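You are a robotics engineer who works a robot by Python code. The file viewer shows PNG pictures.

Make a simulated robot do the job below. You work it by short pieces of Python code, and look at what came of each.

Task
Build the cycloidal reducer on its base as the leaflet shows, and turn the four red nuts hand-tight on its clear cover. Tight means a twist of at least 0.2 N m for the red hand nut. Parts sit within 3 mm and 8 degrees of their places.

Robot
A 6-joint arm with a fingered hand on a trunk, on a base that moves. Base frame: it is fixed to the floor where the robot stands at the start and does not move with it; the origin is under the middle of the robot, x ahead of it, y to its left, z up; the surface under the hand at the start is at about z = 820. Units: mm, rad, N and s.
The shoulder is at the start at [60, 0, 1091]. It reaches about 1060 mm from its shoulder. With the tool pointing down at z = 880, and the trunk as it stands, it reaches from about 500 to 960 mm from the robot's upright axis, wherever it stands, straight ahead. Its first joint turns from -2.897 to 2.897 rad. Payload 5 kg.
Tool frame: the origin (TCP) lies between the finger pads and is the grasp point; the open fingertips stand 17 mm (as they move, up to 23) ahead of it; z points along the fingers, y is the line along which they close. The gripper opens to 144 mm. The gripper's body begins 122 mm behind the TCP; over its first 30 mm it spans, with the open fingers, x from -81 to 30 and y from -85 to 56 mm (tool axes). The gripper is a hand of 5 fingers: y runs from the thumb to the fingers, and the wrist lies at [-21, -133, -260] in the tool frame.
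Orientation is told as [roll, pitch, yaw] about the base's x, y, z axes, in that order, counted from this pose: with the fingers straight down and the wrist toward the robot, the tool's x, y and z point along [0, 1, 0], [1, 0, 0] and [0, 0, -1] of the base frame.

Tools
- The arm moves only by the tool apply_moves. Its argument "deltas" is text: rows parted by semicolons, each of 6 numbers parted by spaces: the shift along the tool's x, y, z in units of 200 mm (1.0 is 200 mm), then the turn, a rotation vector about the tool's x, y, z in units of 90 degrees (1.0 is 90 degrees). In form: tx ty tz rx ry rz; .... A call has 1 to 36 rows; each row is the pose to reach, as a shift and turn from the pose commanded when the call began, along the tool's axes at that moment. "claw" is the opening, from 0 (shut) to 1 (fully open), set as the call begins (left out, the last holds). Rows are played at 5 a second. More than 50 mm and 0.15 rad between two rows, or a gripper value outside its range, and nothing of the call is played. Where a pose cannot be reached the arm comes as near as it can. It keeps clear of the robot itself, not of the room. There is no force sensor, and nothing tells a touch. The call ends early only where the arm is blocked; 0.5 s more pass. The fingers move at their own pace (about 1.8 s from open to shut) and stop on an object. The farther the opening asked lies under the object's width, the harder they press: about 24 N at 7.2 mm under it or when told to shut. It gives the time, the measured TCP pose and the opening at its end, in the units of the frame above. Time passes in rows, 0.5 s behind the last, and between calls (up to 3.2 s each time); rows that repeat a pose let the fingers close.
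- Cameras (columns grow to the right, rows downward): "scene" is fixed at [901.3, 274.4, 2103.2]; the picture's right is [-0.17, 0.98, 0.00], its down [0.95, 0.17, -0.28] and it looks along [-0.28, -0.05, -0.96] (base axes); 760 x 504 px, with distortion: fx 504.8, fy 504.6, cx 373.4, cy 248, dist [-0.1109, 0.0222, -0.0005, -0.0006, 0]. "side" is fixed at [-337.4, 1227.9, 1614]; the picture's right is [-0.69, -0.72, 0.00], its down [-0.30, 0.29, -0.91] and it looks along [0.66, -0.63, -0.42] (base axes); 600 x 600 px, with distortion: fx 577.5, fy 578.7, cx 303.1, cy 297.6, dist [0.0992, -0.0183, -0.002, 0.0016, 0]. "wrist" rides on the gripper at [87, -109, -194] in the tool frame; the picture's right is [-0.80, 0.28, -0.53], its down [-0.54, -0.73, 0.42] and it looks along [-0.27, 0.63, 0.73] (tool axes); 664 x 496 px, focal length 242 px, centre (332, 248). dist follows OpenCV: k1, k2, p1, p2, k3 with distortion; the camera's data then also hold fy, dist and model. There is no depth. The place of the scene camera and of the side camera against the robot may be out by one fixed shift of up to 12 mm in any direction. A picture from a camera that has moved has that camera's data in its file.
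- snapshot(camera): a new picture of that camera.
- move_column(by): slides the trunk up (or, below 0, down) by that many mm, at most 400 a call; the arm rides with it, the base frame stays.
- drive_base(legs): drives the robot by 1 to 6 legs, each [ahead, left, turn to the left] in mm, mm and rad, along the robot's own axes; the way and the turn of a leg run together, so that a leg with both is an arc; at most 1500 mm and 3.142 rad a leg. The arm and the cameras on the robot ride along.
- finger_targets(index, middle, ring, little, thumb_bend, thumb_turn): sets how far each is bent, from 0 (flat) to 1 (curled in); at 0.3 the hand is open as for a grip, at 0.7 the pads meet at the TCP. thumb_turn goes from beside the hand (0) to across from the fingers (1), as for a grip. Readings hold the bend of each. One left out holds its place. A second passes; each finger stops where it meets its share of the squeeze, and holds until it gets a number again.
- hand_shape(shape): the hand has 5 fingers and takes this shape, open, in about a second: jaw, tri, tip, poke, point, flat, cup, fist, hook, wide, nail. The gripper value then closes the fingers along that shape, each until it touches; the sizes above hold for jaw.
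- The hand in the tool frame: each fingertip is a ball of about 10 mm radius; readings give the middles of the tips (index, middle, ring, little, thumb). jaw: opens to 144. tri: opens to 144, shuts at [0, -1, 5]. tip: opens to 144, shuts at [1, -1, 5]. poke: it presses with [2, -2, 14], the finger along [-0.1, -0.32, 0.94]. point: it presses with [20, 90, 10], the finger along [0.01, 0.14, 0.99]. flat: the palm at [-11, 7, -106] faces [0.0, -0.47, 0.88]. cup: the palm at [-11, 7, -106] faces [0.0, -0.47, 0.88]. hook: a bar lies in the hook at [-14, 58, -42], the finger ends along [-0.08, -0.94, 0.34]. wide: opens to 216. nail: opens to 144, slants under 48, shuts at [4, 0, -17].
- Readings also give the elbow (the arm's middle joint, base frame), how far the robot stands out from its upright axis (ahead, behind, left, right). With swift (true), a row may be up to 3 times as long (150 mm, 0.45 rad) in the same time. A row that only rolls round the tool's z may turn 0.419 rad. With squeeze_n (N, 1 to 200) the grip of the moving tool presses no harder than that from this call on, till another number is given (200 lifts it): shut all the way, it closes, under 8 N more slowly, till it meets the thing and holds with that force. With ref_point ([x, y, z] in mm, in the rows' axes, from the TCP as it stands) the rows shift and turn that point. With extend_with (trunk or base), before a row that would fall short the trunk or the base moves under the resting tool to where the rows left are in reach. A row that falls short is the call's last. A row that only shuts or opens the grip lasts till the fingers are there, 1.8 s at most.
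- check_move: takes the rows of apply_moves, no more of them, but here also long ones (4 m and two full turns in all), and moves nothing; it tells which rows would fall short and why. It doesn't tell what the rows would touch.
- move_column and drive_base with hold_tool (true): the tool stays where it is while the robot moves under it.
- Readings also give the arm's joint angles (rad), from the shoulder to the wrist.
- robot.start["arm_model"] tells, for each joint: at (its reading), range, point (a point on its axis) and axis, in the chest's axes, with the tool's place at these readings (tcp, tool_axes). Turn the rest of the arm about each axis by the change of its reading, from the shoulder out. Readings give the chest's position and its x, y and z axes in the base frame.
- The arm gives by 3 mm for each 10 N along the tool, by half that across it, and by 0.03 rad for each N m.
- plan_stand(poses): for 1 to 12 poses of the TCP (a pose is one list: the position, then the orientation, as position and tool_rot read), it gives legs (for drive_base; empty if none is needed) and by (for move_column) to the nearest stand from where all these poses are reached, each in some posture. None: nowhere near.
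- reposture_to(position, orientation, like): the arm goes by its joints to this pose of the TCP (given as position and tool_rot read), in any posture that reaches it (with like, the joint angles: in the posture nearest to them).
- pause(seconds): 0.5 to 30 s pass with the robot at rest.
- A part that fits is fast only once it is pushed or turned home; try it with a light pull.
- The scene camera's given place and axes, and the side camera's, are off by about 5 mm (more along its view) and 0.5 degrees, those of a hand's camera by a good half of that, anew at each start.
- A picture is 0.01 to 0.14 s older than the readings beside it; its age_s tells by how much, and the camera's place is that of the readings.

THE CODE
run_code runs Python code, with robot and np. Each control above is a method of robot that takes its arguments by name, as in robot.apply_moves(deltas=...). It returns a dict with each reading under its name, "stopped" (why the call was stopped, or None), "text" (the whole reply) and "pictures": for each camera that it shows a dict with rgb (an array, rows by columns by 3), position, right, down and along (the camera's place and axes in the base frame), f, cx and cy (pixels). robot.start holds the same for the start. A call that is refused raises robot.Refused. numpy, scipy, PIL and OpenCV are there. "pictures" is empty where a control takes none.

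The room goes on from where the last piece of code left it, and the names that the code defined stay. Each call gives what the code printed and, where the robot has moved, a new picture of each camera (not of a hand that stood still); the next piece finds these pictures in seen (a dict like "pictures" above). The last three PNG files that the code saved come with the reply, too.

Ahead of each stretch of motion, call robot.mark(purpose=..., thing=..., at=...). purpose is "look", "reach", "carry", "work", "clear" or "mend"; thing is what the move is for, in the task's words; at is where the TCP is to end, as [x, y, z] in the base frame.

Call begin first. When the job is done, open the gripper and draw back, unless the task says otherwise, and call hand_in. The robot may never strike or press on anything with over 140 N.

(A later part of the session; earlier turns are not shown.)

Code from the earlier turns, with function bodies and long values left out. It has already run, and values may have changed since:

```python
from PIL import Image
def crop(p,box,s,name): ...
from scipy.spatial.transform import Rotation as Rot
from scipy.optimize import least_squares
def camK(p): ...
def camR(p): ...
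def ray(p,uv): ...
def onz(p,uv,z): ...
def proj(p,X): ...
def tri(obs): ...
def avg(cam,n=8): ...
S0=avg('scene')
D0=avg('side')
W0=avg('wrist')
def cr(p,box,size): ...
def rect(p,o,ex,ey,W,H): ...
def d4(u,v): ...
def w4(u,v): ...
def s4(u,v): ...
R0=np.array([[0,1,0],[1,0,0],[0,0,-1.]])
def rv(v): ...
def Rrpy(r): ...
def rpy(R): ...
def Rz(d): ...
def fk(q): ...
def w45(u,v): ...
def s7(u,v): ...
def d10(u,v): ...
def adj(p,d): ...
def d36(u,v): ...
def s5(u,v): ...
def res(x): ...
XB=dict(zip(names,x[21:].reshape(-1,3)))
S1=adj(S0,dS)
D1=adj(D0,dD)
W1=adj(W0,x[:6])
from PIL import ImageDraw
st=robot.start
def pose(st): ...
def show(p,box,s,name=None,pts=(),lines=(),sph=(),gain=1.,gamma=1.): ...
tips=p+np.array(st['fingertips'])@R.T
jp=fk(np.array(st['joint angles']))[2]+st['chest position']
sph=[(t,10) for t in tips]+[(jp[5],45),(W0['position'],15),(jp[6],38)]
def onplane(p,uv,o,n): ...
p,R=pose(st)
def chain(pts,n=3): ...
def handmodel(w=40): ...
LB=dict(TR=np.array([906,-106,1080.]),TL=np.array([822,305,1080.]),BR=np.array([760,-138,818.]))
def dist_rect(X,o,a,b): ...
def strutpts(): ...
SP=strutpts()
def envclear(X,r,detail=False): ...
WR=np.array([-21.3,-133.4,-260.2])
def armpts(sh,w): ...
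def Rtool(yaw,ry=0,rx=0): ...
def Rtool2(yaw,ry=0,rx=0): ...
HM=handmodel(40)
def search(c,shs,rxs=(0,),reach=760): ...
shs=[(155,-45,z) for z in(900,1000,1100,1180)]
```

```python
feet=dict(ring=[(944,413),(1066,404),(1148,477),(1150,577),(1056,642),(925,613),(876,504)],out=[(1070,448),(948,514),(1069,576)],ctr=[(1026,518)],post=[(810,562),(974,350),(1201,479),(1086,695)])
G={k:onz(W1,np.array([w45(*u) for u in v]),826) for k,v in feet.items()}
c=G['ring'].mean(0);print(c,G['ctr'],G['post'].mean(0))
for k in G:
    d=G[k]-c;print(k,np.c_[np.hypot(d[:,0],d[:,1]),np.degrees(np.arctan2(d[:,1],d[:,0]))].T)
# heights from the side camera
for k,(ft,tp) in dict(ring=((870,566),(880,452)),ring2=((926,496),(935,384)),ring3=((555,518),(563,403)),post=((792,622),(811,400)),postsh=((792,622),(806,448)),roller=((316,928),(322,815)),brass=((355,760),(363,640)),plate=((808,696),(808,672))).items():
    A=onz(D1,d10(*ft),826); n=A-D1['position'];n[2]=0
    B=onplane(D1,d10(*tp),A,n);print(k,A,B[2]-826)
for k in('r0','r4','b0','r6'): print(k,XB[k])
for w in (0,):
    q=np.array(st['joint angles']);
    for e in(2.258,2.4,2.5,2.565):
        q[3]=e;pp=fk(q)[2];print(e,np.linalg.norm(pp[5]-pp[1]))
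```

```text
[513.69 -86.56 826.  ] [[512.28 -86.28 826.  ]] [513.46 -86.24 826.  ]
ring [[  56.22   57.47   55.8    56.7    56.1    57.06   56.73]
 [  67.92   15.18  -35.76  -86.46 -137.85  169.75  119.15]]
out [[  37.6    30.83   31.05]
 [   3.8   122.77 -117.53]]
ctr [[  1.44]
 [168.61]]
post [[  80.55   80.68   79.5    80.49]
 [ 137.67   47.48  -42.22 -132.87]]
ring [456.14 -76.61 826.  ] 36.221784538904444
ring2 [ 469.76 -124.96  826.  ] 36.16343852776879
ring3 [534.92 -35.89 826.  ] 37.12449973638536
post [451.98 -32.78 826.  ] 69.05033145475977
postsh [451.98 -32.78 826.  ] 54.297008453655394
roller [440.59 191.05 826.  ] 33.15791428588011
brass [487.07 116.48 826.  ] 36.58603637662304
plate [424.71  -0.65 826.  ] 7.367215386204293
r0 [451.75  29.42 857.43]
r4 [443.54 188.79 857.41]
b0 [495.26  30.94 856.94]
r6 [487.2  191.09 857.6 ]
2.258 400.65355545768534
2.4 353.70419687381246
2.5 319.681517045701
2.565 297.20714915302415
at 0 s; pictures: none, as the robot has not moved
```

```python
import pickle
def ik(p,R,seed,chest):
    cp,cR=chest;pl=cR.T@(p-cp);Rl=cR.T@R;idx=[0,1,3,4,5,6]
    def f(z):
        q=np.zeros(7);q[idx]=z;a,B,_=fk(q);return np.r_[(a-pl)/300,Rot.from_matrix(B@Rl.T).as_rotvec()]
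    s=least_squares(f,np.array(seed)[idx],method='lm');q=np.zeros(7);q[idx]=s.x;return q,np.abs(s.fun).max()
def chest_of(st): return np.array(st['chest position'],float),np.array(st['chest axes'],float).T
class St: pass
G_=St();G_.c=np.array([413.2,-191.3,1090.3,0,0,0.]);G_.st=robot.start;G_.views=[]
def PR(c): return np.array(c[:3],float),Rtool2(*c[3:6])
WT=np.array([1,1,1,5.8,5.8,5.8])
def plan(wps,start=None,rad=25,vmax=42,acc=11,vend=4):
    Pn=[np.array(G_.c if start is None else start,float)]+[np.array(w,float) for w in wps]
    rads=rad if np.ndim(rad) else [rad]*len(Pn)
    nrm=lambda d:np.maximum(np.linalg.norm(d[...,:3],axis=-1),np.linalg.norm(d[...,3:]*5.8,axis=-1))
    D=[Pn[0]]
    for i in range(1,len(Pn)-1):
        a,b,c=Pn[i-1],Pn[i],Pn[i+1];la,lc=nrm(a-b),nrm(c-b);r=rads[i-1]
        A=b+(a-b)*min(r/la,.5 if i>1 else 1);C=b+(c-b)*min(r/lc,.5 if i<len(Pn)-2 else 1)
        D+=list(np.linspace(D[-1],A,60)[1:])
        D+=[(1-t)**2*A+2*t*(1-t)*b+t*t*C for t in np.linspace(0,1,40)[1:]]
    D+=list(np.linspace(D[-1],Pn[-1],60)[1:]);D=np.array(D)
    ds=nrm(np.diff(D,axis=0));k=np.r_[True,ds>1e-6];D=D[k];ds=nrm(np.diff(D,axis=0));s=np.r_[0,np.cumsum(ds)]
    if len(D)<2: return [Pn[-1]]
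    ss=np.linspace(0,s[-1],400);D=np.array([np.interp(ss,s,D[:,j]) for j in range(6)]).T;h=ss[1]
    kap=np.r_[0,np.linalg.norm(np.diff(D[:,:3],2,axis=0),axis=1)/h/h,0]
    v=np.minimum(vmax,np.sqrt(1.3*acc/np.maximum(kap,1e-9)));v=np.maximum(v,min(vmax,8));v[0]=min(vmax,vend);v[-1]=min(vmax,vend)
    for i in range(1,400): v[i]=min(v[i],np.sqrt(v[i-1]**2+2*acc*h))
    for i in range(398,-1,-1): v[i]=min(v[i],np.sqrt(v[i+1]**2+2*acc*h*.7))
    t=np.r_[0,np.cumsum(h/(.5*(v[1:]+v[:-1])))];n=max(1,int(np.ceil(t[-1])))
    tt=np.linspace(0,t[-1],n+1)[1:]
    return list(np.array([np.interp(tt,t,D[:,j]) for j in range(6)]).T)
def rows(cs,c0=None):
    cp,cR=PR(G_.c if c0 is None else c0);o=[]
    for c in cs:
        p,R=PR(c);o.append(' '.join('%.5f'%v for v in np.r_[cR.T@(p-cp)/200,Rot.from_matrix(cR.T@R).as_rotvec()/(np.pi/2)]))
    return '; '.join(o)
def after(r,quiet=False):
    G_.st=r;p,R=pose(r);cp,cR=PR(G_.c)
    if 'wrist' in r.get('pictures',{}):
        G_.views.append(dict(w=r['pictures']['wrist'],s=r['pictures'].get('scene'),d=r['pictures'].get('side'),st={k:v for k,v in r.items() if k!='pictures'},c=G_.c.copy()))
    if not quiet: print('t',r['time_s'],'v',len(G_.views)-1,'cmd',G_.c,'err',p-cp,np.degrees(Rot.from_matrix(R@cR.T).as_rotvec()),'w',r['width'],'stop',r['stopped'],'q',r['joint angles'],'chest',r['chest position'])
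    return r
def play(cs,quiet=False,**kw):
    cs=list(cs)
    while cs:
        n=len(cs) if len(cs)<=36 else (len(cs)+1)//2 if len(cs)<=72 else 36
        part,cs=cs[:n],cs[n:]
        r=robot.apply_moves(deltas=rows(part),**kw);G_.c=np.array(part[-1],float);after(r,quiet)
        if r['stopped']: print(r['text']);raise RuntimeError('stopped')
    return r
def go(wps,rad=25,vmax=42,acc=11,vend=4,**kw): return play(plan(wps,rad=rad,vmax=vmax,acc=acc,vend=vend),**kw)
def joints(cs,chest=None,seed=None):
    q=np.array(G_.st['joint angles'] if seed is None else seed);ch=chest or chest_of(G_.st);o=[]
    for c in cs:
        q,e=ik(*PR(c),q,ch);o.append(np.r_[q,e])
    return np.array(o)
def mark(purpose,thing,at): robot.mark(purpose=purpose,thing=thing,at=[float(round(v,1)) for v in at[:3]])
def cyl_dist(X,cy):
    cy=np.array(cy,float);dr=np.hypot(X[:,None,0]-cy[:,0],X[:,None,1]-cy[:,1])-cy[:,2];dz=X[:,None,2]-cy[:,3]
    return np.where((dr<0)&(dz<0),np.maximum(dr,dz),np.hypot(np.maximum(dr,0),np.maximum(dz,0)))
def clear(c,cy,w,hm=None):
    p,R=PR(c);H=handmodel(w) if hm is None else hm;X=p+H[:,:3]@R.T
    return (cyl_dist(X,cy)-H[:,3:4]).min()
BC=np.array([513.5,-86.4]);BA_=2.8;BZ=826.
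def pol(r,a): return BC+r*np.array([np.cos(np.radians(a+BA_)),np.sin(np.radians(a+BA_))])
ringA=[-90+360/7*i for i in range(7)]
def obst(skip=None,rr=8,ro=4):
    o={('ring',i):(*pol(56,a),rr,BZ+36) for i,a in enumerate(ringA)}
    o.update({('out',i):(*pol(31,120*i),ro,BZ+42) for i in range(3)});o['c',0]=(*BC,5.5,BZ+55)
    o.update({('post',i):(*pol(80.4,45+90*i),6,BZ+55) for i in range(4)});o.update({('stud',i):(*pol(80.4,45+90*i),3.5,BZ+70) for i in range(4)})
    return [v for k,v in o.items() if k!=skip]
yaws=np.arange(-90,91,15);print('yaw   ',yaws)
for i,a in enumerate(ringA): print('ring',i,pol(56,a),np.round([clear([*pol(56,a),BZ+32,y,0,0],obst(('ring',i)),26) for y in yaws]))
for i in range(3): print('out',i,pol(31,120*i),np.round([clear([*pol(31,120*i),BZ+34,y,0,0],obst(('out',i),ro=6),22) for y in yaws]))
ch=(np.array([0,0,861.]),np.eye(3))
for c in([452,29,856,0,0,0],[452,29,856,40,0,0],[452,29,856,-40,0,0],[444,189,856,20,0,0],[457,-77,858,0,0,0],[457,-77,858,60,0,0],[457,-77,858,-60,0,0],[570,-77,858,0,0,0]):
    print(c,joints([c],ch))
```

```text
yaw    [-90 -75 -60 -45 -30 -15   0  15  30  45  60  75  90]
ring 0 [ 516.24 -142.33] [ 3. -3. -8. -7. -1.  3.  4.  3.  3. -4. -3.  1. -1.]
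ring 1 [ 558.94 -119.13] [ -3. -10. -15. -10.  -9.  -9.  -8.  -5.  -3.  -0.   3.   2.  -2.]
ring 2 [567.42 -71.29] [ -6.  -5.   2.   3.   3.   3.  -0.  -6. -13.  -9.  -2.  -9.  -6.]
ring 3 [535.3  -34.82] [  6.   6.   2.   3.   4.  -4. -13. -12.  -8.  -9.  -5.  -2.  -4.]
ring 4 [486.77 -37.19] [ -6. -12. -10.  -4.  -3. -11. -15.  -8.   1.   4.   3.   2.  -4.]
ring 5 [458.36 -76.62] [-5. -6. -1.  3.  3.  2.  1. -3. -0.  2.  3. -6. -9.]
ring 6 [ 471.48 -123.41] [ -9.  -9.  -7.  -5.  -3.  -0.  -8. -11.  -6.  -8. -15. -12.  -5.]
out 0 [544.46 -84.89] [ -2.  -5.  -4.   1.   2.  -5. -12. -12. -12.  -9.  -4.   2.   0.]
out 1 [496.71 -60.34] [ -8. -13. -13.  -8.  -3.   2.   4.  -0.  -1.   2.   2.  -4.  -9.]
out 2 [ 499.33 -113.97] [ -6.  -8.  -9.  -6.   0.  -1.  -7.  -9.  -8. -11. -13.  -6.   0.]
[452, 29, 856, 0, 0, 0] [[-0.03 -0.54  0.    2.37 -0.23  0.77 -0.15  0.  ]]
[452, 29, 856, 40, 0, 0] [[ 0.24 -0.37  0.    2.25  0.34  1.11 -1.54  0.  ]]
[452, 29, 856, -40, 0, 0] [[-0.34 -0.43  0.    2.29 -0.98  1.19  0.99  0.  ]]
[444, 189, 856, 20, 0, 0] [[-0.43 -0.42  0.    2.29 -0.28  0.73 -0.05  0.  ]]
[457, -77, 858, 0, 0, 0] [[ 0.36 -0.46  0.    2.32  0.12  0.82 -0.76  0.  ]]
[457, -77, 858, 60, 0, 0] [[ 0.53 -0.1   0.    2.01  0.22  1.55 -2.24  0.  ]]
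[457, -77, 858, -60, 0, 0] [[-0.09 -0.36  0.    2.24 -1.02  1.25  1.07  0.  ]]
[570, -77, 858, 0, 0, 0] [[ 0.25 -0.14  0.    2.05  0.08  0.72 -0.61  0.  ]]
at 0 s; pictures: none, as the robot has not moved
```

```python
mark('reach','steel roller',[452,29,856])
r=robot.hand_shape(shape='tip');after(r);print(r['fingertips'],r['bend'])
r=robot.move_column(by=-160);G_.c[2]-=160;after(r)
def snap(n=1,cams=('wrist','scene','side')):
    pp={c:(avg(c,n) if n>1 else robot.snapshot(camera=c)['pictures'][c]) for c in cams}
    G_.views.append(dict(w=pp['wrist'],s=pp.get('scene'),d=pp.get('side'),st={k:v for k,v in G_.st.items() if k!='pictures'},c=G_.c.copy()));return G_.views[-1]
v=snap(4)
G_.views.insert(0,dict(w=W0,s=S0,d=D0,st={k:v for k,v in robot.start.items() if k!='pictures'},c=np.array([413.2,-191.3,1090.3,0,0,0.])))
print(v['w']['position'],camR(v['w']))
show(v['w'],(0,0,400,400),3.5,'a.png')
```

```text
t 0.9 v -1 cmd [ 413.2 -191.3 1090.3    0.     0.     0. ] err [ 0.5 -0.4 -0.2] [-0.11 -0.06 -0.06] w 140.2 stop None q [0.768, -0.391, 0.0, 2.258, 0.311, 1.009, -1.328] chest [-0.5, 0.4, 1091.4]
[[1.7, 76.4, 6.2], [-13.0, -5.1, -60.2], [-36.1, -9.6, -74.8], [-52.3, -12.9, -78.9], [-0.4, -82.5, 2.8]] [0.32, 0.9, 0.94, 0.92, 0.31, 0.97]
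t 3.4 v -1 cmd [ 413.2 -191.3  930.3    0.     0.     0. ] err [1. 0. 1.] [ 0.   -0.06  0.06] w 140.2 stop None q [0.766, -0.389, 0.0, 2.257, 0.311, 1.011, -1.328] chest [0.4, -1.2, 930.4]
[ 305.9 -103.6 1124.3] [[ 0.28 -0.8   0.53]
 [-0.72 -0.54 -0.42]
 [ 0.63 -0.27 -0.73]]
at 3 s; pictures: scene, wrist, side, a.png
```

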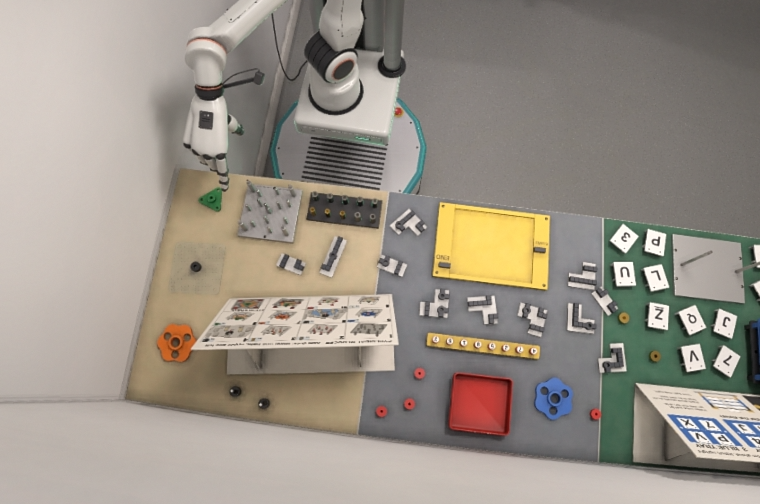

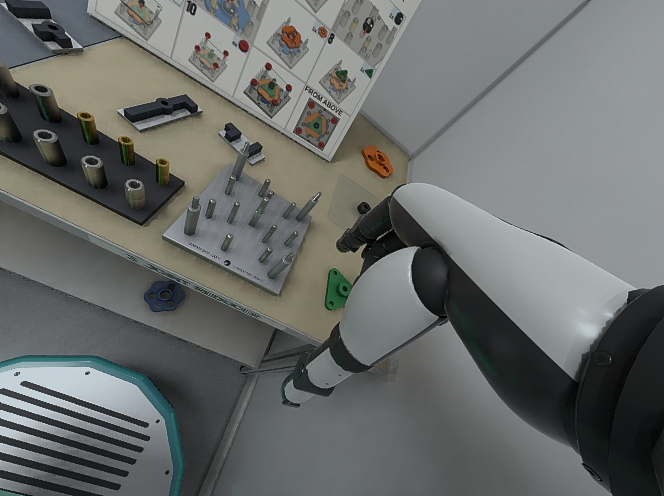

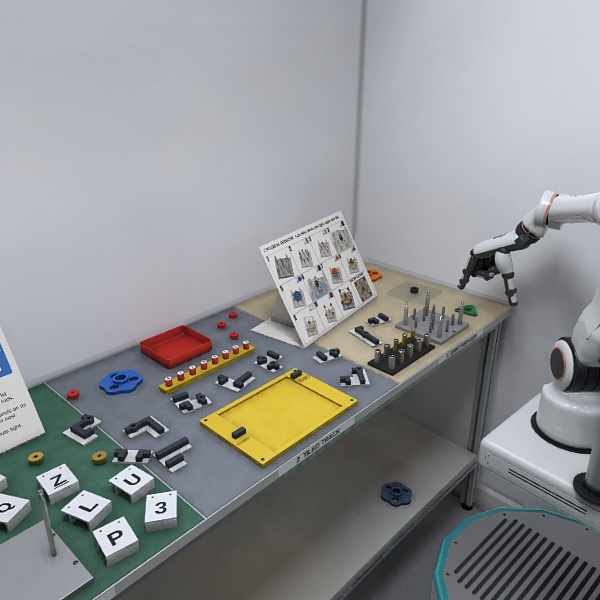

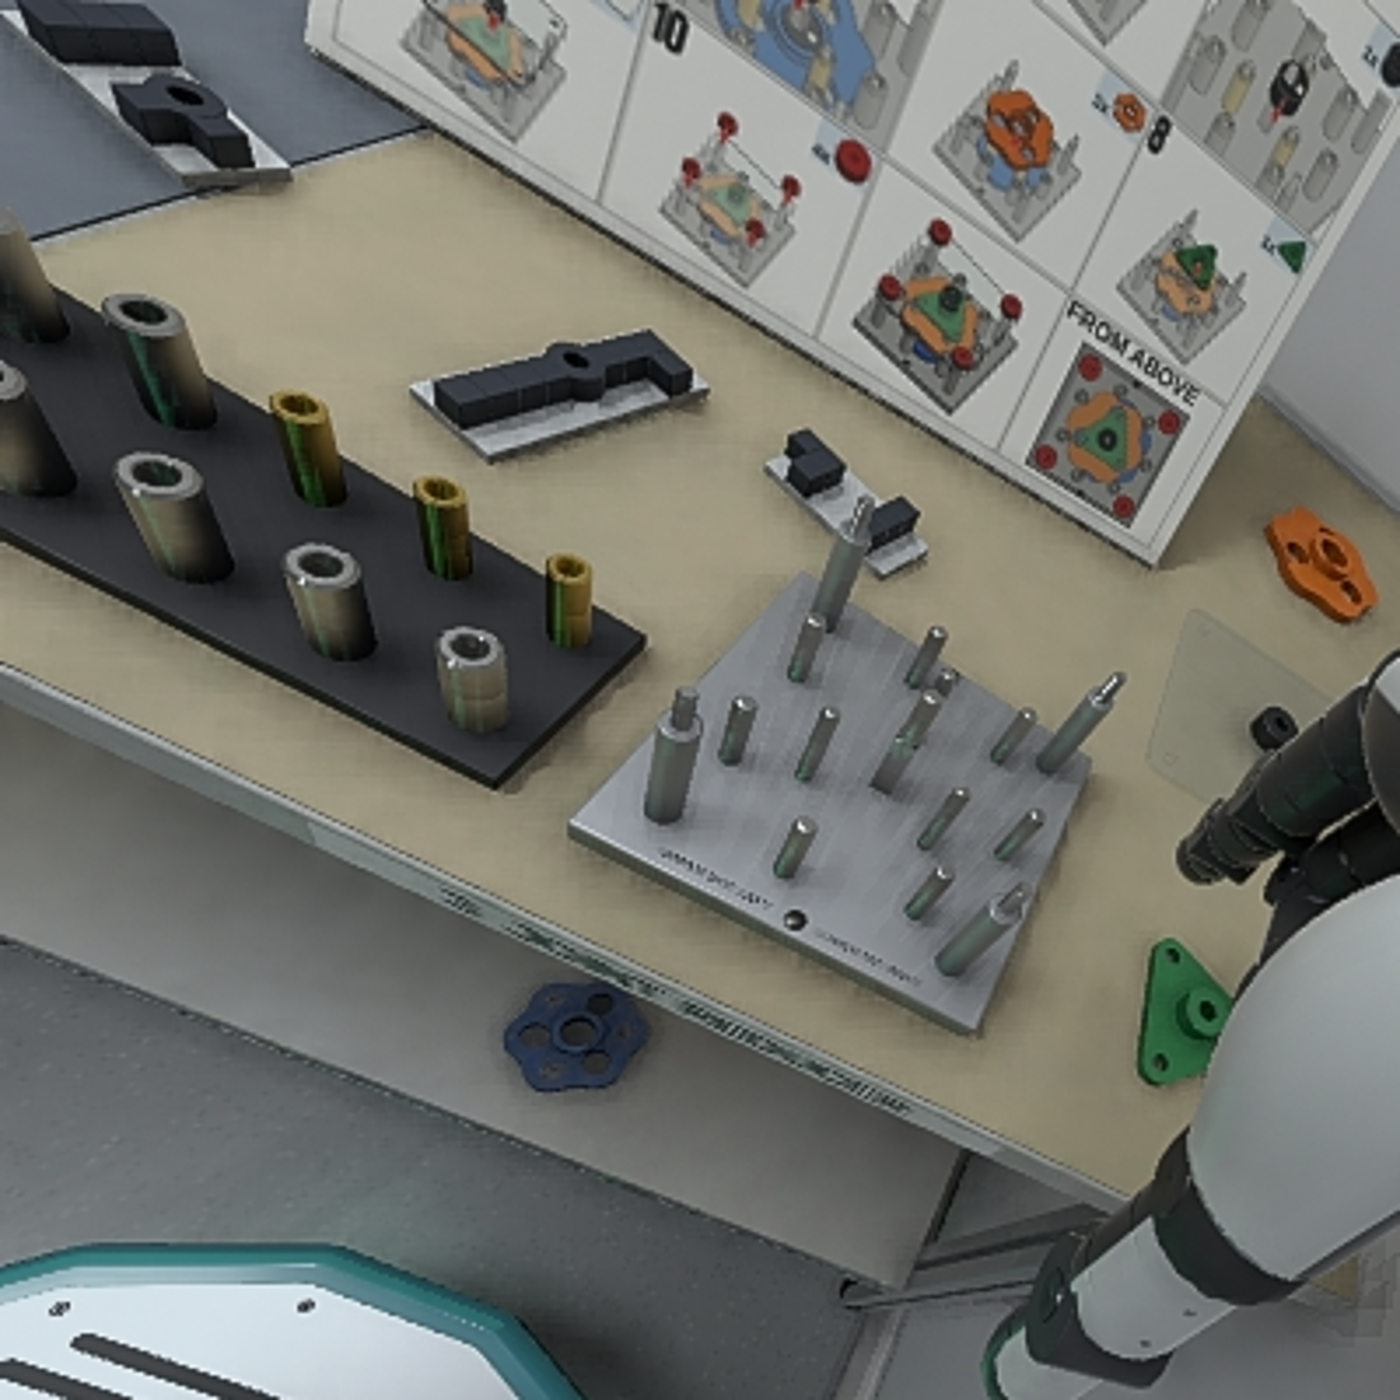

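```python
cs=plan([[446,5,942,-25,0,0],[452,29,925,-30,0,0],[452,29,895,-30,0,0]],rad=[40,15])
print(len(cs));print(joints(cs[::3]))
print(robot.check_move(deltas=rows(cs))['text'])
r=play(cs,claw=30/144)
print(r['fingertips'],r['bend'])
v=G_.views[-1]
show(v['w'],(200,170,480,450),5,'a.png')
show(v['d'],(340,220,520,400),7,'b.png')
```

```text
11
[[ 0.74 -0.42  0.    2.27  0.29  0.99 -1.26  0.  ]
 [ 0.35 -0.58  0.    2.37 -0.1   0.83 -0.41  0.  ]
 [-0.16 -0.54  0.    2.34 -0.73  0.98  0.55  0.  ]
 [-0.29 -0.46  0.    2.38 -0.88  0.99  0.88  0.  ]]
would fall short: row 2, 3, 4, 5, 6, 7, 8, 9, 10, 11 (row 2: the arm would meet the robot's body; short by 15.0 mm and 0.035 rad; another posture of the arm reaches the last pose; with extend_with the robot looks for a place from which the rows are in reach)
fingertips at the last pose, as now bent (base frame): [[518.0, -8.0, 888.0], [441.0, 20.0, 960.0], [426.0, 4.0, 972.0], [417.0, -10.0, 982.0], [380.0, 71.0, 891.0]]
t 4.3 v 1 cmd [452.  29. 895. -30.   0.   0.] err [ -37.  -205.1   35.2] [ 0.07  0.04 28.11] w 90.0 stop None q [0.716, -0.428, 0.0, 2.285, 0.281, 0.97, -1.216] chest [0.4, -1.2, 930.3]
[[0.4, 52.0, 6.2], [-13.6, -5.5, -66.9], [-34.2, -9.6, -76.9], [-51.0, -10.9, -88.8], [-0.1, -56.7, 4.3]] [0.46, 0.93, 0.95, 0.96, 0.44, 0.99]
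at 4 s; pictures: scene, wrist, side, a.png, b.png
```

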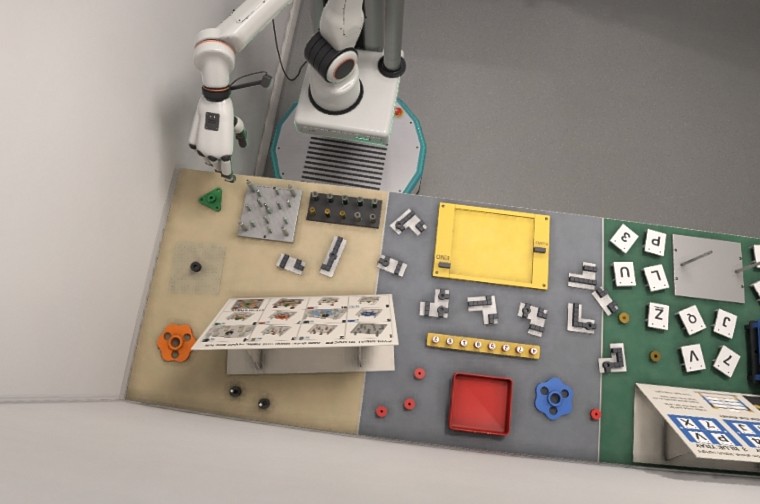

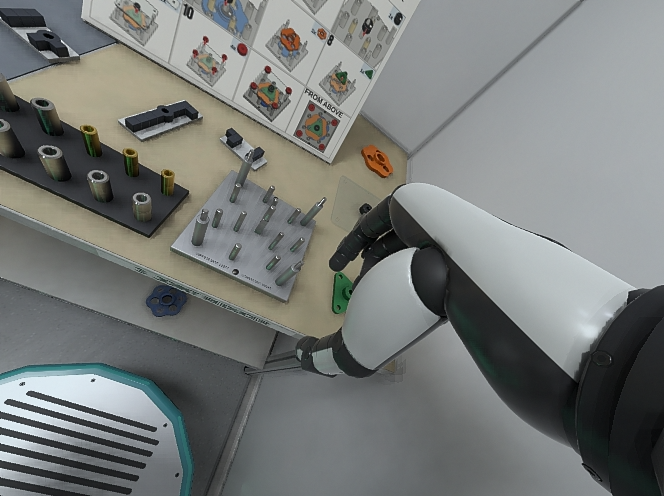

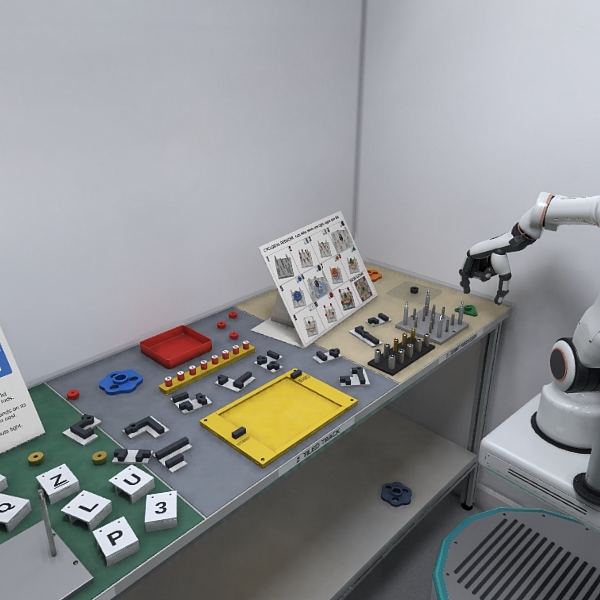

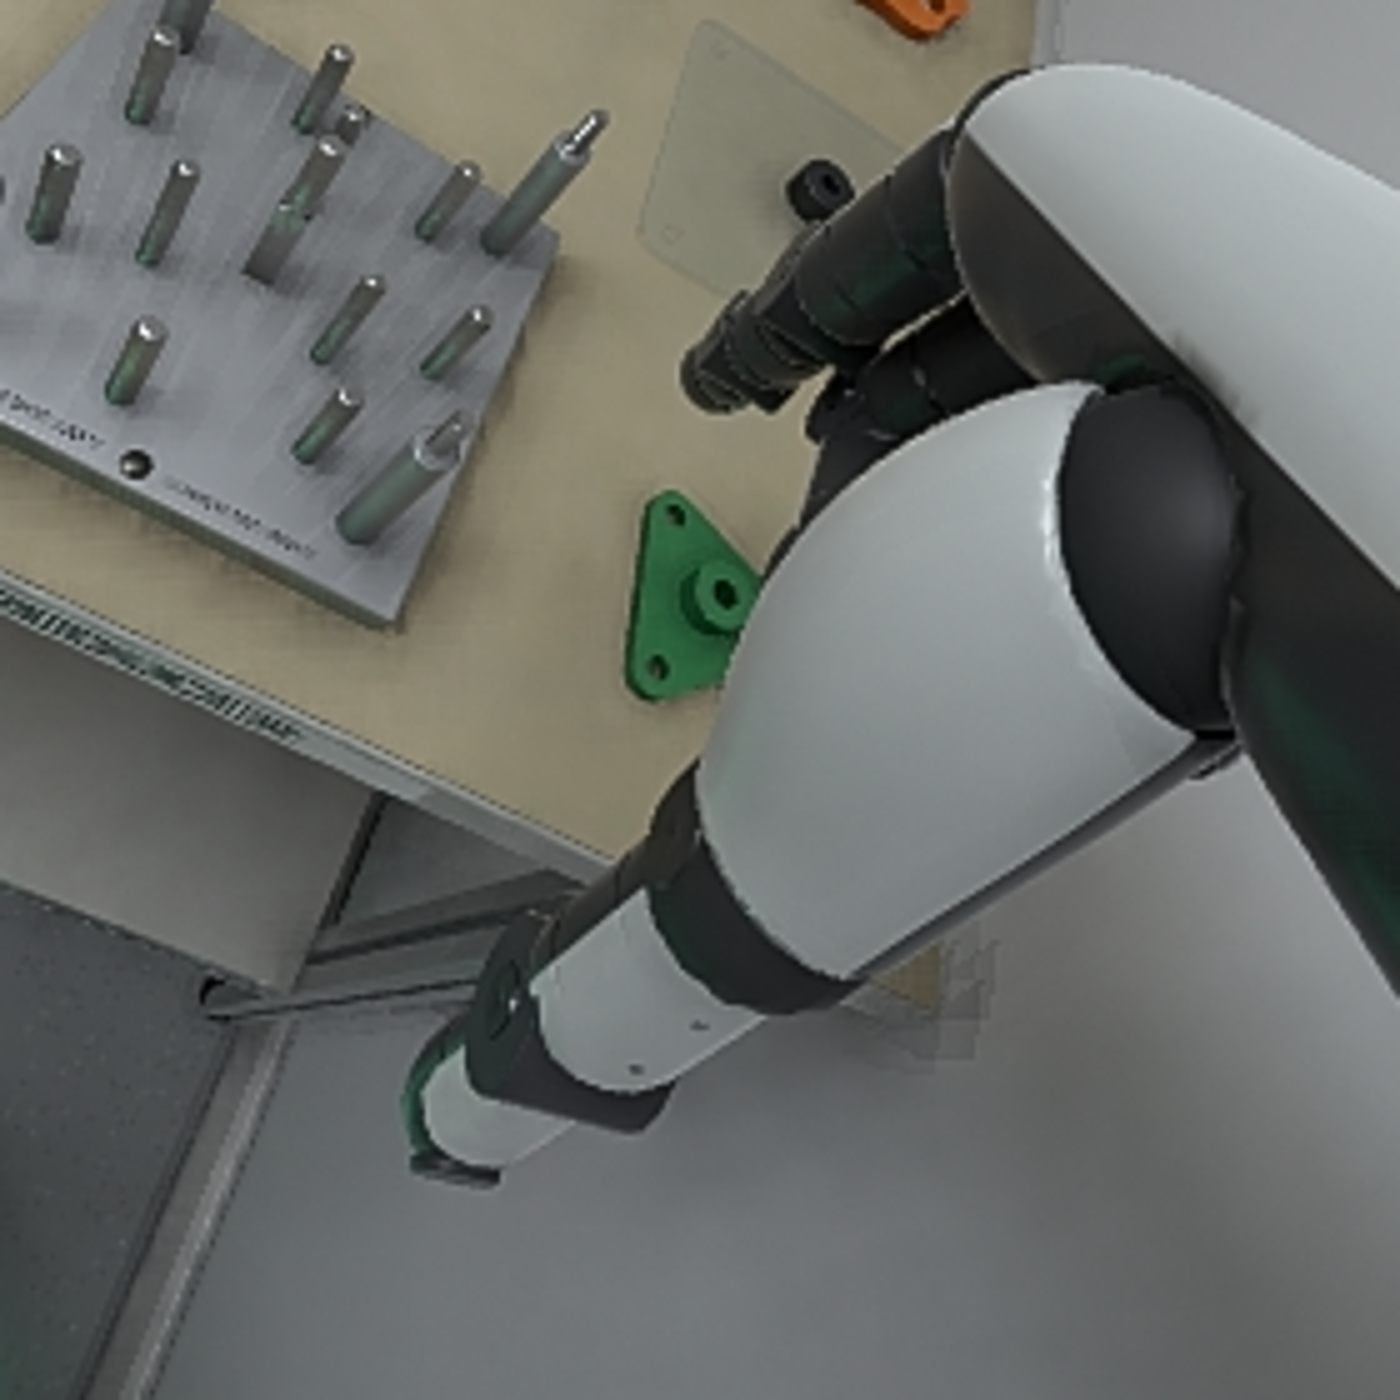

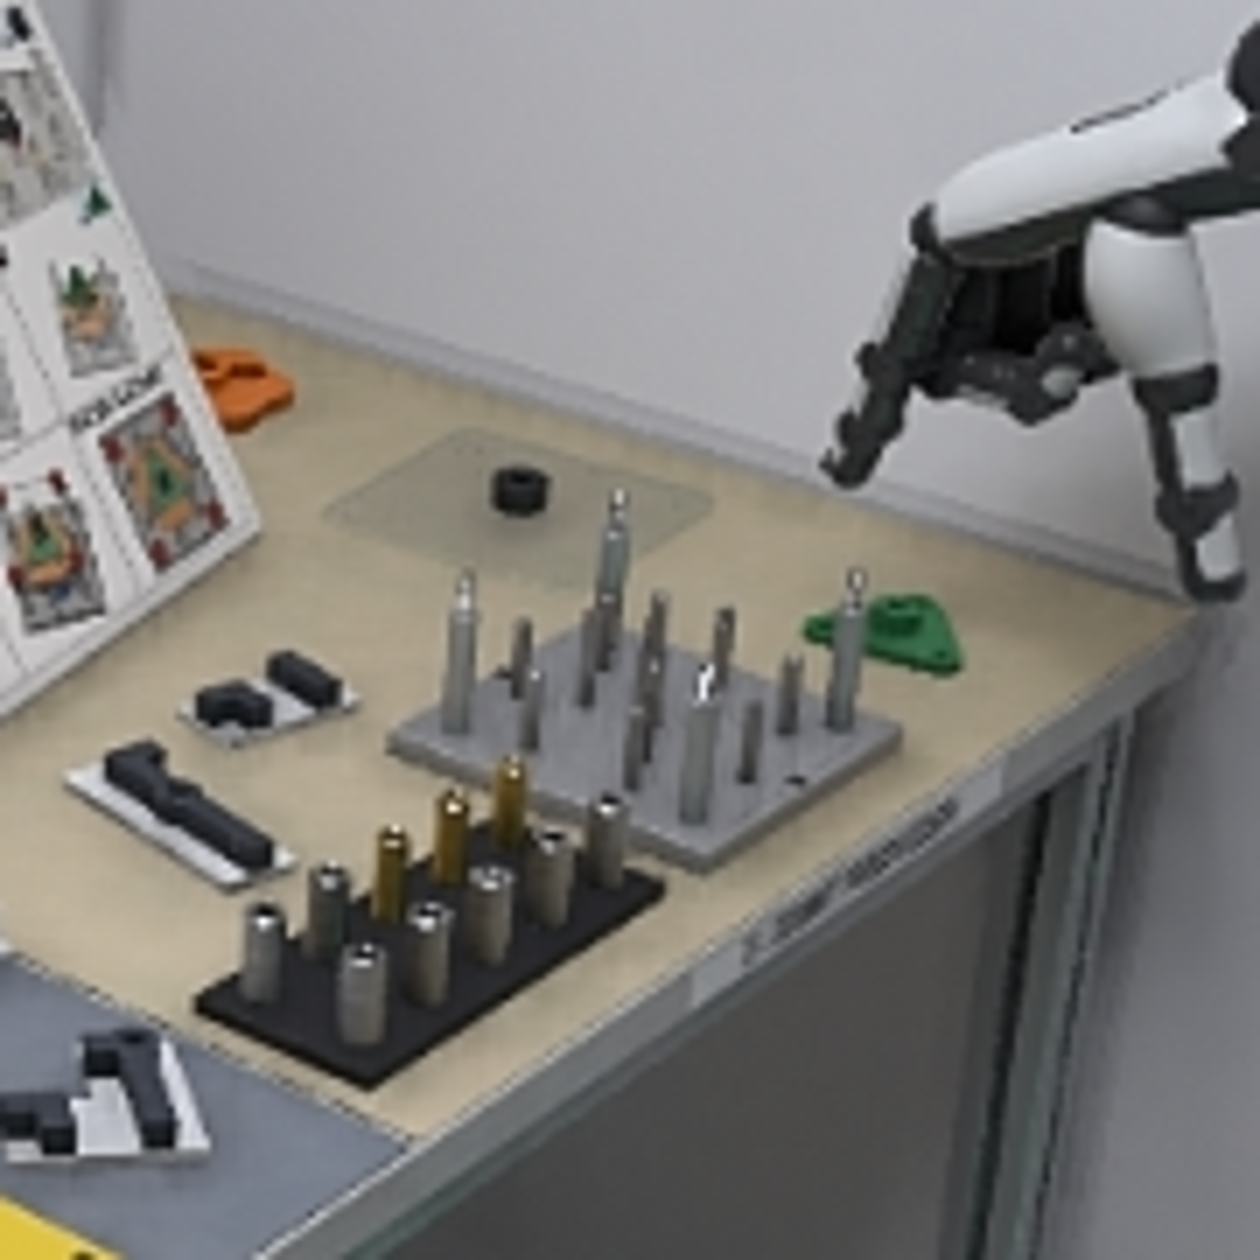

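```python
print(r['text']);print(np.array(cs[:3]))
c=robot.check_move(deltas='0 0 0 0 0 0');print(c)
for dx,z in[(-120,930),(-160,930),(-200,930)]:
    ch=(np.array([dx,0,z]),np.eye(3));print(dx)
    for c in([452,29,856,-30,0,0],[452,29,940,0,0,0],[444,189,856,20,0,0],[457,-77,930,0,0,0],[457,-77,858,60,0,0],[457,-77,858,-60,0,0],[570,-77,858,0,0,0],[570,-77,858,-30,0,0]):
        print(c,joints([c],ch))
```

```text
time_s: 4.3
position: [415.0, -176.1, 930.2]
tool_rot: [0.001, 0.001, -0.033]
width: 90.0
shape: tip
bend: [0.46, 0.93, 0.95, 0.96, 0.44, 0.99]
fingertips: [[0.4, 52.0, 6.2], [-13.6, -5.5, -66.9], [-34.2, -9.6, -76.9], [-51.0, -10.9, -88.8], [-0.1, -56.7, 4.3]]
joint angles: [0.716, -0.428, 0.0, 2.285, 0.281, 0.97, -1.216]
elbow: [-24.1, 77.4, 1268.5]
out of reach, approached as far as the arm can: row 2 (row 2: the arm would meet the robot's body; short by 13.0 mm and 0.035 rad)
joints allow a turn about the tool's z of: [0.0, -1.571]
trunk travel left (down, up): [-340.0, 250.0]
robot x, y, heading: [0.7, -4.5, -0.002]
stands out: [495.0, 319.0, 319.0, 319.0]
chest position: [0.4, -1.2, 930.3]
chest axes: [[1.0, 0.0, -0.0001], [0.0, 1.0, -0.0001], [0.0001, 0.0001, 1.0]]
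[[ 414.71 -182.23  930.84   -1.15    0.      0.  ]
 [ 417.97 -162.77  932.     -3.63    0.      0.  ]
 [ 422.96 -132.9   933.78   -7.44    0.      0.  ]]
{'stopped': None, 'text': 'every row is in reach\nfingertips at the last pose, as now bent (base frame): [[439.0, -175.0, 925.0], [409.0, -187.0, 998.0], [405.0, -210.0, 1009.0], [403.0, -227.0, 1018.0], [385.0, -175.0, 926.0]]', 'every row is in reach': '', 'fingertips at the last pose, as now bent (base frame)': [[439.0, -175.0, 925.0], [409.0, -187.0, 998.0], [405.0, -210.0, 1009.0], [403.0, -227.0, 1018.0], [385.0, -175.0, 926.0]], 'pictures': {}}
-120
[452, 29, 856, -30, 0, 0] [[-0.2  -0.06  0.    2.15 -0.9   0.77  1.    0.  ]]
[452, 29, 940, 0, 0, 0] [[-0.02 -0.18  0.    2.05 -0.21  0.72 -0.15  0.  ]]
[444, 189, 856, 20, 0, 0] [[-0.31 -0.03  0.    2.12 -0.06  0.47 -0.21  0.  ]]
[457, -77, 930, 0, 0, 0] [[ 0.25 -0.12  0.    2.02  0.07  0.73 -0.6   0.  ]]
[457, -77, 858, 60, 0, 0] [[ 0.41  0.25  0.    1.78  0.33  1.35 -2.15  0.  ]]
[457, -77, 858, -60, 0, 0] [[-0.06  0.04  0.    2.03 -1.04  1.06  1.26  0.  ]]
[570, -77, 858, 0, 0, 0] [[ 0.2   0.24  0.    1.79  0.11  0.57 -0.52  0.  ]]
[570, -77, 858, -30, 0, 0] [[ 0.06  0.23  0.    1.8  -0.69  0.67  0.65  0.  ]]
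-160
[452, 29, 856, -30, 0, 0] [[-0.18  0.05  0.    2.03 -0.89  0.77  0.97  0.  ]]
[452, 29, 940, 0, 0, 0] [[-0.02 -0.07  0.    1.94 -0.21  0.72 -0.16  0.  ]]
[444, 189, 856, 20, 0, 0] [[-0.28  0.07  0.    2.   -0.03  0.49 -0.27  0.  ]]
[457, -77, 930, 0, 0, 0] [[ 0.23 -0.01  0.    1.91  0.05  0.73 -0.56  0.  ]]
[457, -77, 858, 60, 0, 0] [[ 0.38  0.35  0.    1.64  0.32  1.36 -2.11  0.  ]]
[457, -77, 858, -60, 0, 0] [[-0.06  0.15  0.    1.9  -1.03  1.07  1.24  0.  ]]
[570, -77, 858, 0, 0, 0] [[ 0.18  0.34  0.    1.65  0.06  0.6  -0.49  0.  ]]
[570, -77, 858, -30, 0, 0] [[ 0.05  0.34  0.    1.65 -0.68  0.71  0.62  0.  ]]
-200
[452, 29, 856, -30, 0, 0] [[-0.16  0.15  0.    1.91 -0.87  0.78  0.93  0.  ]]
[452, 29, 940, 0, 0, 0] [[-0.02  0.04  0.    1.82 -0.21  0.73 -0.16  0.  ]]
[444, 189, 856, 20, 0, 0] [[-0.26  0.18  0.    1.88 -0.01  0.52 -0.32  0.  ]]
[457, -77, 930, 0, 0, 0] [[ 0.21  0.09  0.    1.79  0.02  0.74 -0.53  0.  ]]
[457, -77, 858, 60, 0, 0] [[ 0.35  0.45  0.    1.5   0.3   1.39 -2.07  0.  ]]
[457, -77, 858, -60, 0, 0] [[-0.05  0.25  0.    1.77 -1.03  1.09  1.2   0.  ]]
[570, -77, 858, 0, 0, 0] [[ 0.17  0.45  0.    1.5   0.02  0.66 -0.46  0.  ]]
[570, -77, 858, -30, 0, 0] [[ 0.05  0.45  0.    1.5  -0.66  0.77  0.57  0.  ]]
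at 5 s; pictures: scene, wrist, side
```

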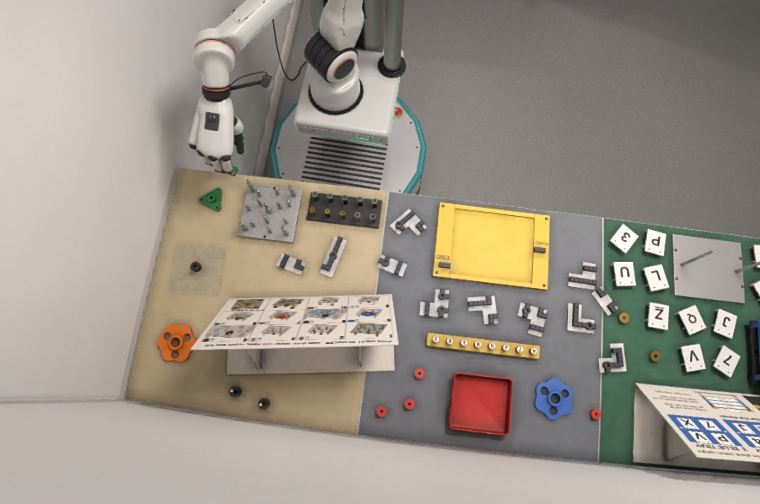

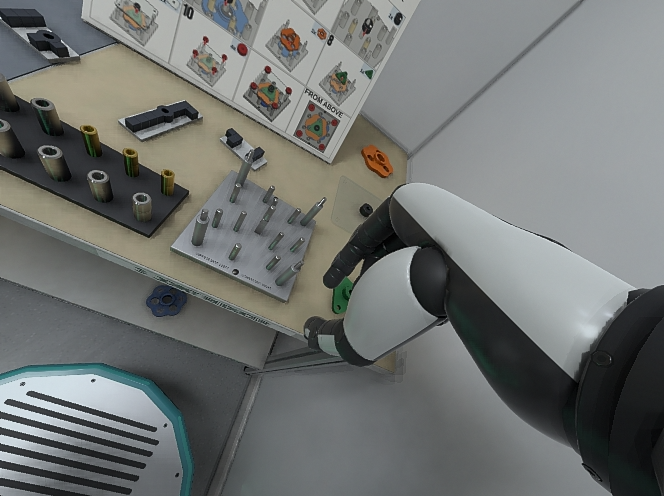

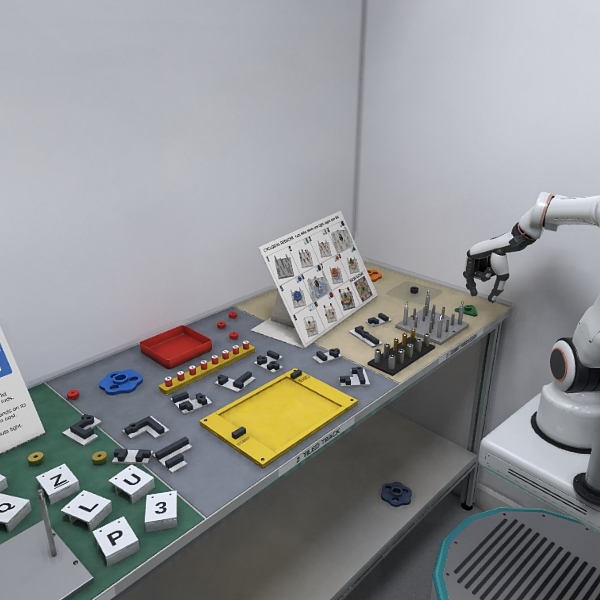

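```python
def resync(r=None):
    r=r or G_.st;p,R=pose(r)
    M=Rot.from_matrix(R@R0.T).as_matrix()
    f=lambda a:Rot.from_matrix(Rtool2(*a)@R.T).as_rotvec()
    a=least_squares(f,G_.c[3:]).x;G_.c=np.r_[p,a];return G_.c
def play(cs,quiet=False,check=True,**kw):
    cs=list(cs)
    if check:
        ck=cs if len(cs)<=36 else [cs[i] for i in np.linspace(0,len(cs)-1,36).round().astype(int)]
        t=robot.check_move(deltas=rows(ck))['text']
        if 'every row is in reach' not in t: print(t);raise RuntimeError('not in reach; nothing moved')
    while cs:
        n=len(cs) if len(cs)<=36 else (len(cs)+1)//2 if len(cs)<=72 else 36
        part,cs=cs[:n],cs[n:]
        r=robot.apply_moves(deltas=rows(part),**kw);G_.c=np.array(part[-1],float);after(r,quiet)
        if r['stopped'] or 'out of reach' in r['text']: print(r['text']);resync(r);raise RuntimeError('stopped')
    return r
G_.views[-1]['c']=resync().copy()
mark('reach','steel roller',[452,29,856])
r=robot.drive_base(legs=[[-150,0,0]],hold_tool=True);after(r);print(r['text']);print(resync(r))
print(robot.check_move(deltas='0 0 0 0 0 0')['text'])
cs=plan([[446,5,942,-25,0,0],[452,29,925,-30,0,0],[452,29,895,-30,0,0]],rad=[40,15])
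r=play(cs,claw=30/144)
print(r['fingertips'],r['bend'])
v=G_.views[-1]
show(v['w'],(200,170,480,450),5,'a.png')
show(v['d'],(340,220,520,400),7,'b.png')
```

```text
t 9.0 v 1 cmd [ 415.   -176.1   930.2    -1.89    0.06    0.06] err [ 1.7 -0.8 -1.3] [0.12 0.05 0.11] w 29.4 stop None q [0.48, -0.058, 0.0, 1.96, 0.213, 0.801, -0.908] chest [-149.8, -0.8, 930.2]
time_s: 9.0
position: [416.7, -176.9, 928.9]
tool_rot: [0.003, 0.002, -0.031]
width: 29.4
shape: tip
bend: [0.61, 0.93, 0.95, 0.96, 0.61, 1.0]
fingertips: [[0.1, 25.3, 6.1], [-12.0, -4.7, -67.0], [-34.9, -10.1, -78.7], [-51.6, -11.5, -87.9], [0.9, -27.3, 4.0]]
joint angles: [0.48, -0.058, 0.0, 1.96, 0.213, 0.801, -0.908]
elbow: [-74.8, -10.3, 1289.4]
trunk travel left (down, up): [-340.0, 250.0]
robot x, y, heading: [-150.2, 0.8, 0.002]
stands out: [629.0, 319.0, 319.0, 319.0]
chest position: [-149.8, -0.8, 930.2]
chest axes: [[1.0, 0.0015, -0.0006], [-0.0015, 1.0, 0.0001], [0.0006, -0.0001, 1.0]]
[ 416.7  -176.9   928.9    -1.78    0.17    0.11]
every row is in reach
fingertips at the last pose, as now bent (base frame): [[441.0, -177.0, 924.0], [410.0, -188.0, 997.0], [405.0, -211.0, 1009.0], [403.0, -228.0, 1018.0], [389.0, -175.0, 926.0]]
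t 12.4 v 1 cmd [452.  29. 895. -30.   0.   0.] err [-0.9  0.7  2. ] [-0.21 -0.14  0.15] w 29.4 stop None q [-0.185, -0.028, 0.0, 2.012, -0.852, 0.859, 0.864] chest [-148.5, -0.0, 930.3]
[[0.1, 25.3, 6.1], [-12.0, -4.7, -67.0], [-34.9, -10.1, -78.7], [-51.6, -11.5, -87.9], [0.9, -27.3, 4.0]] [0.61, 0.93, 0.95, 0.96, 0.61, 1.0]
at 12 s; pictures: scene, wrist, side, a.png, b.png
```

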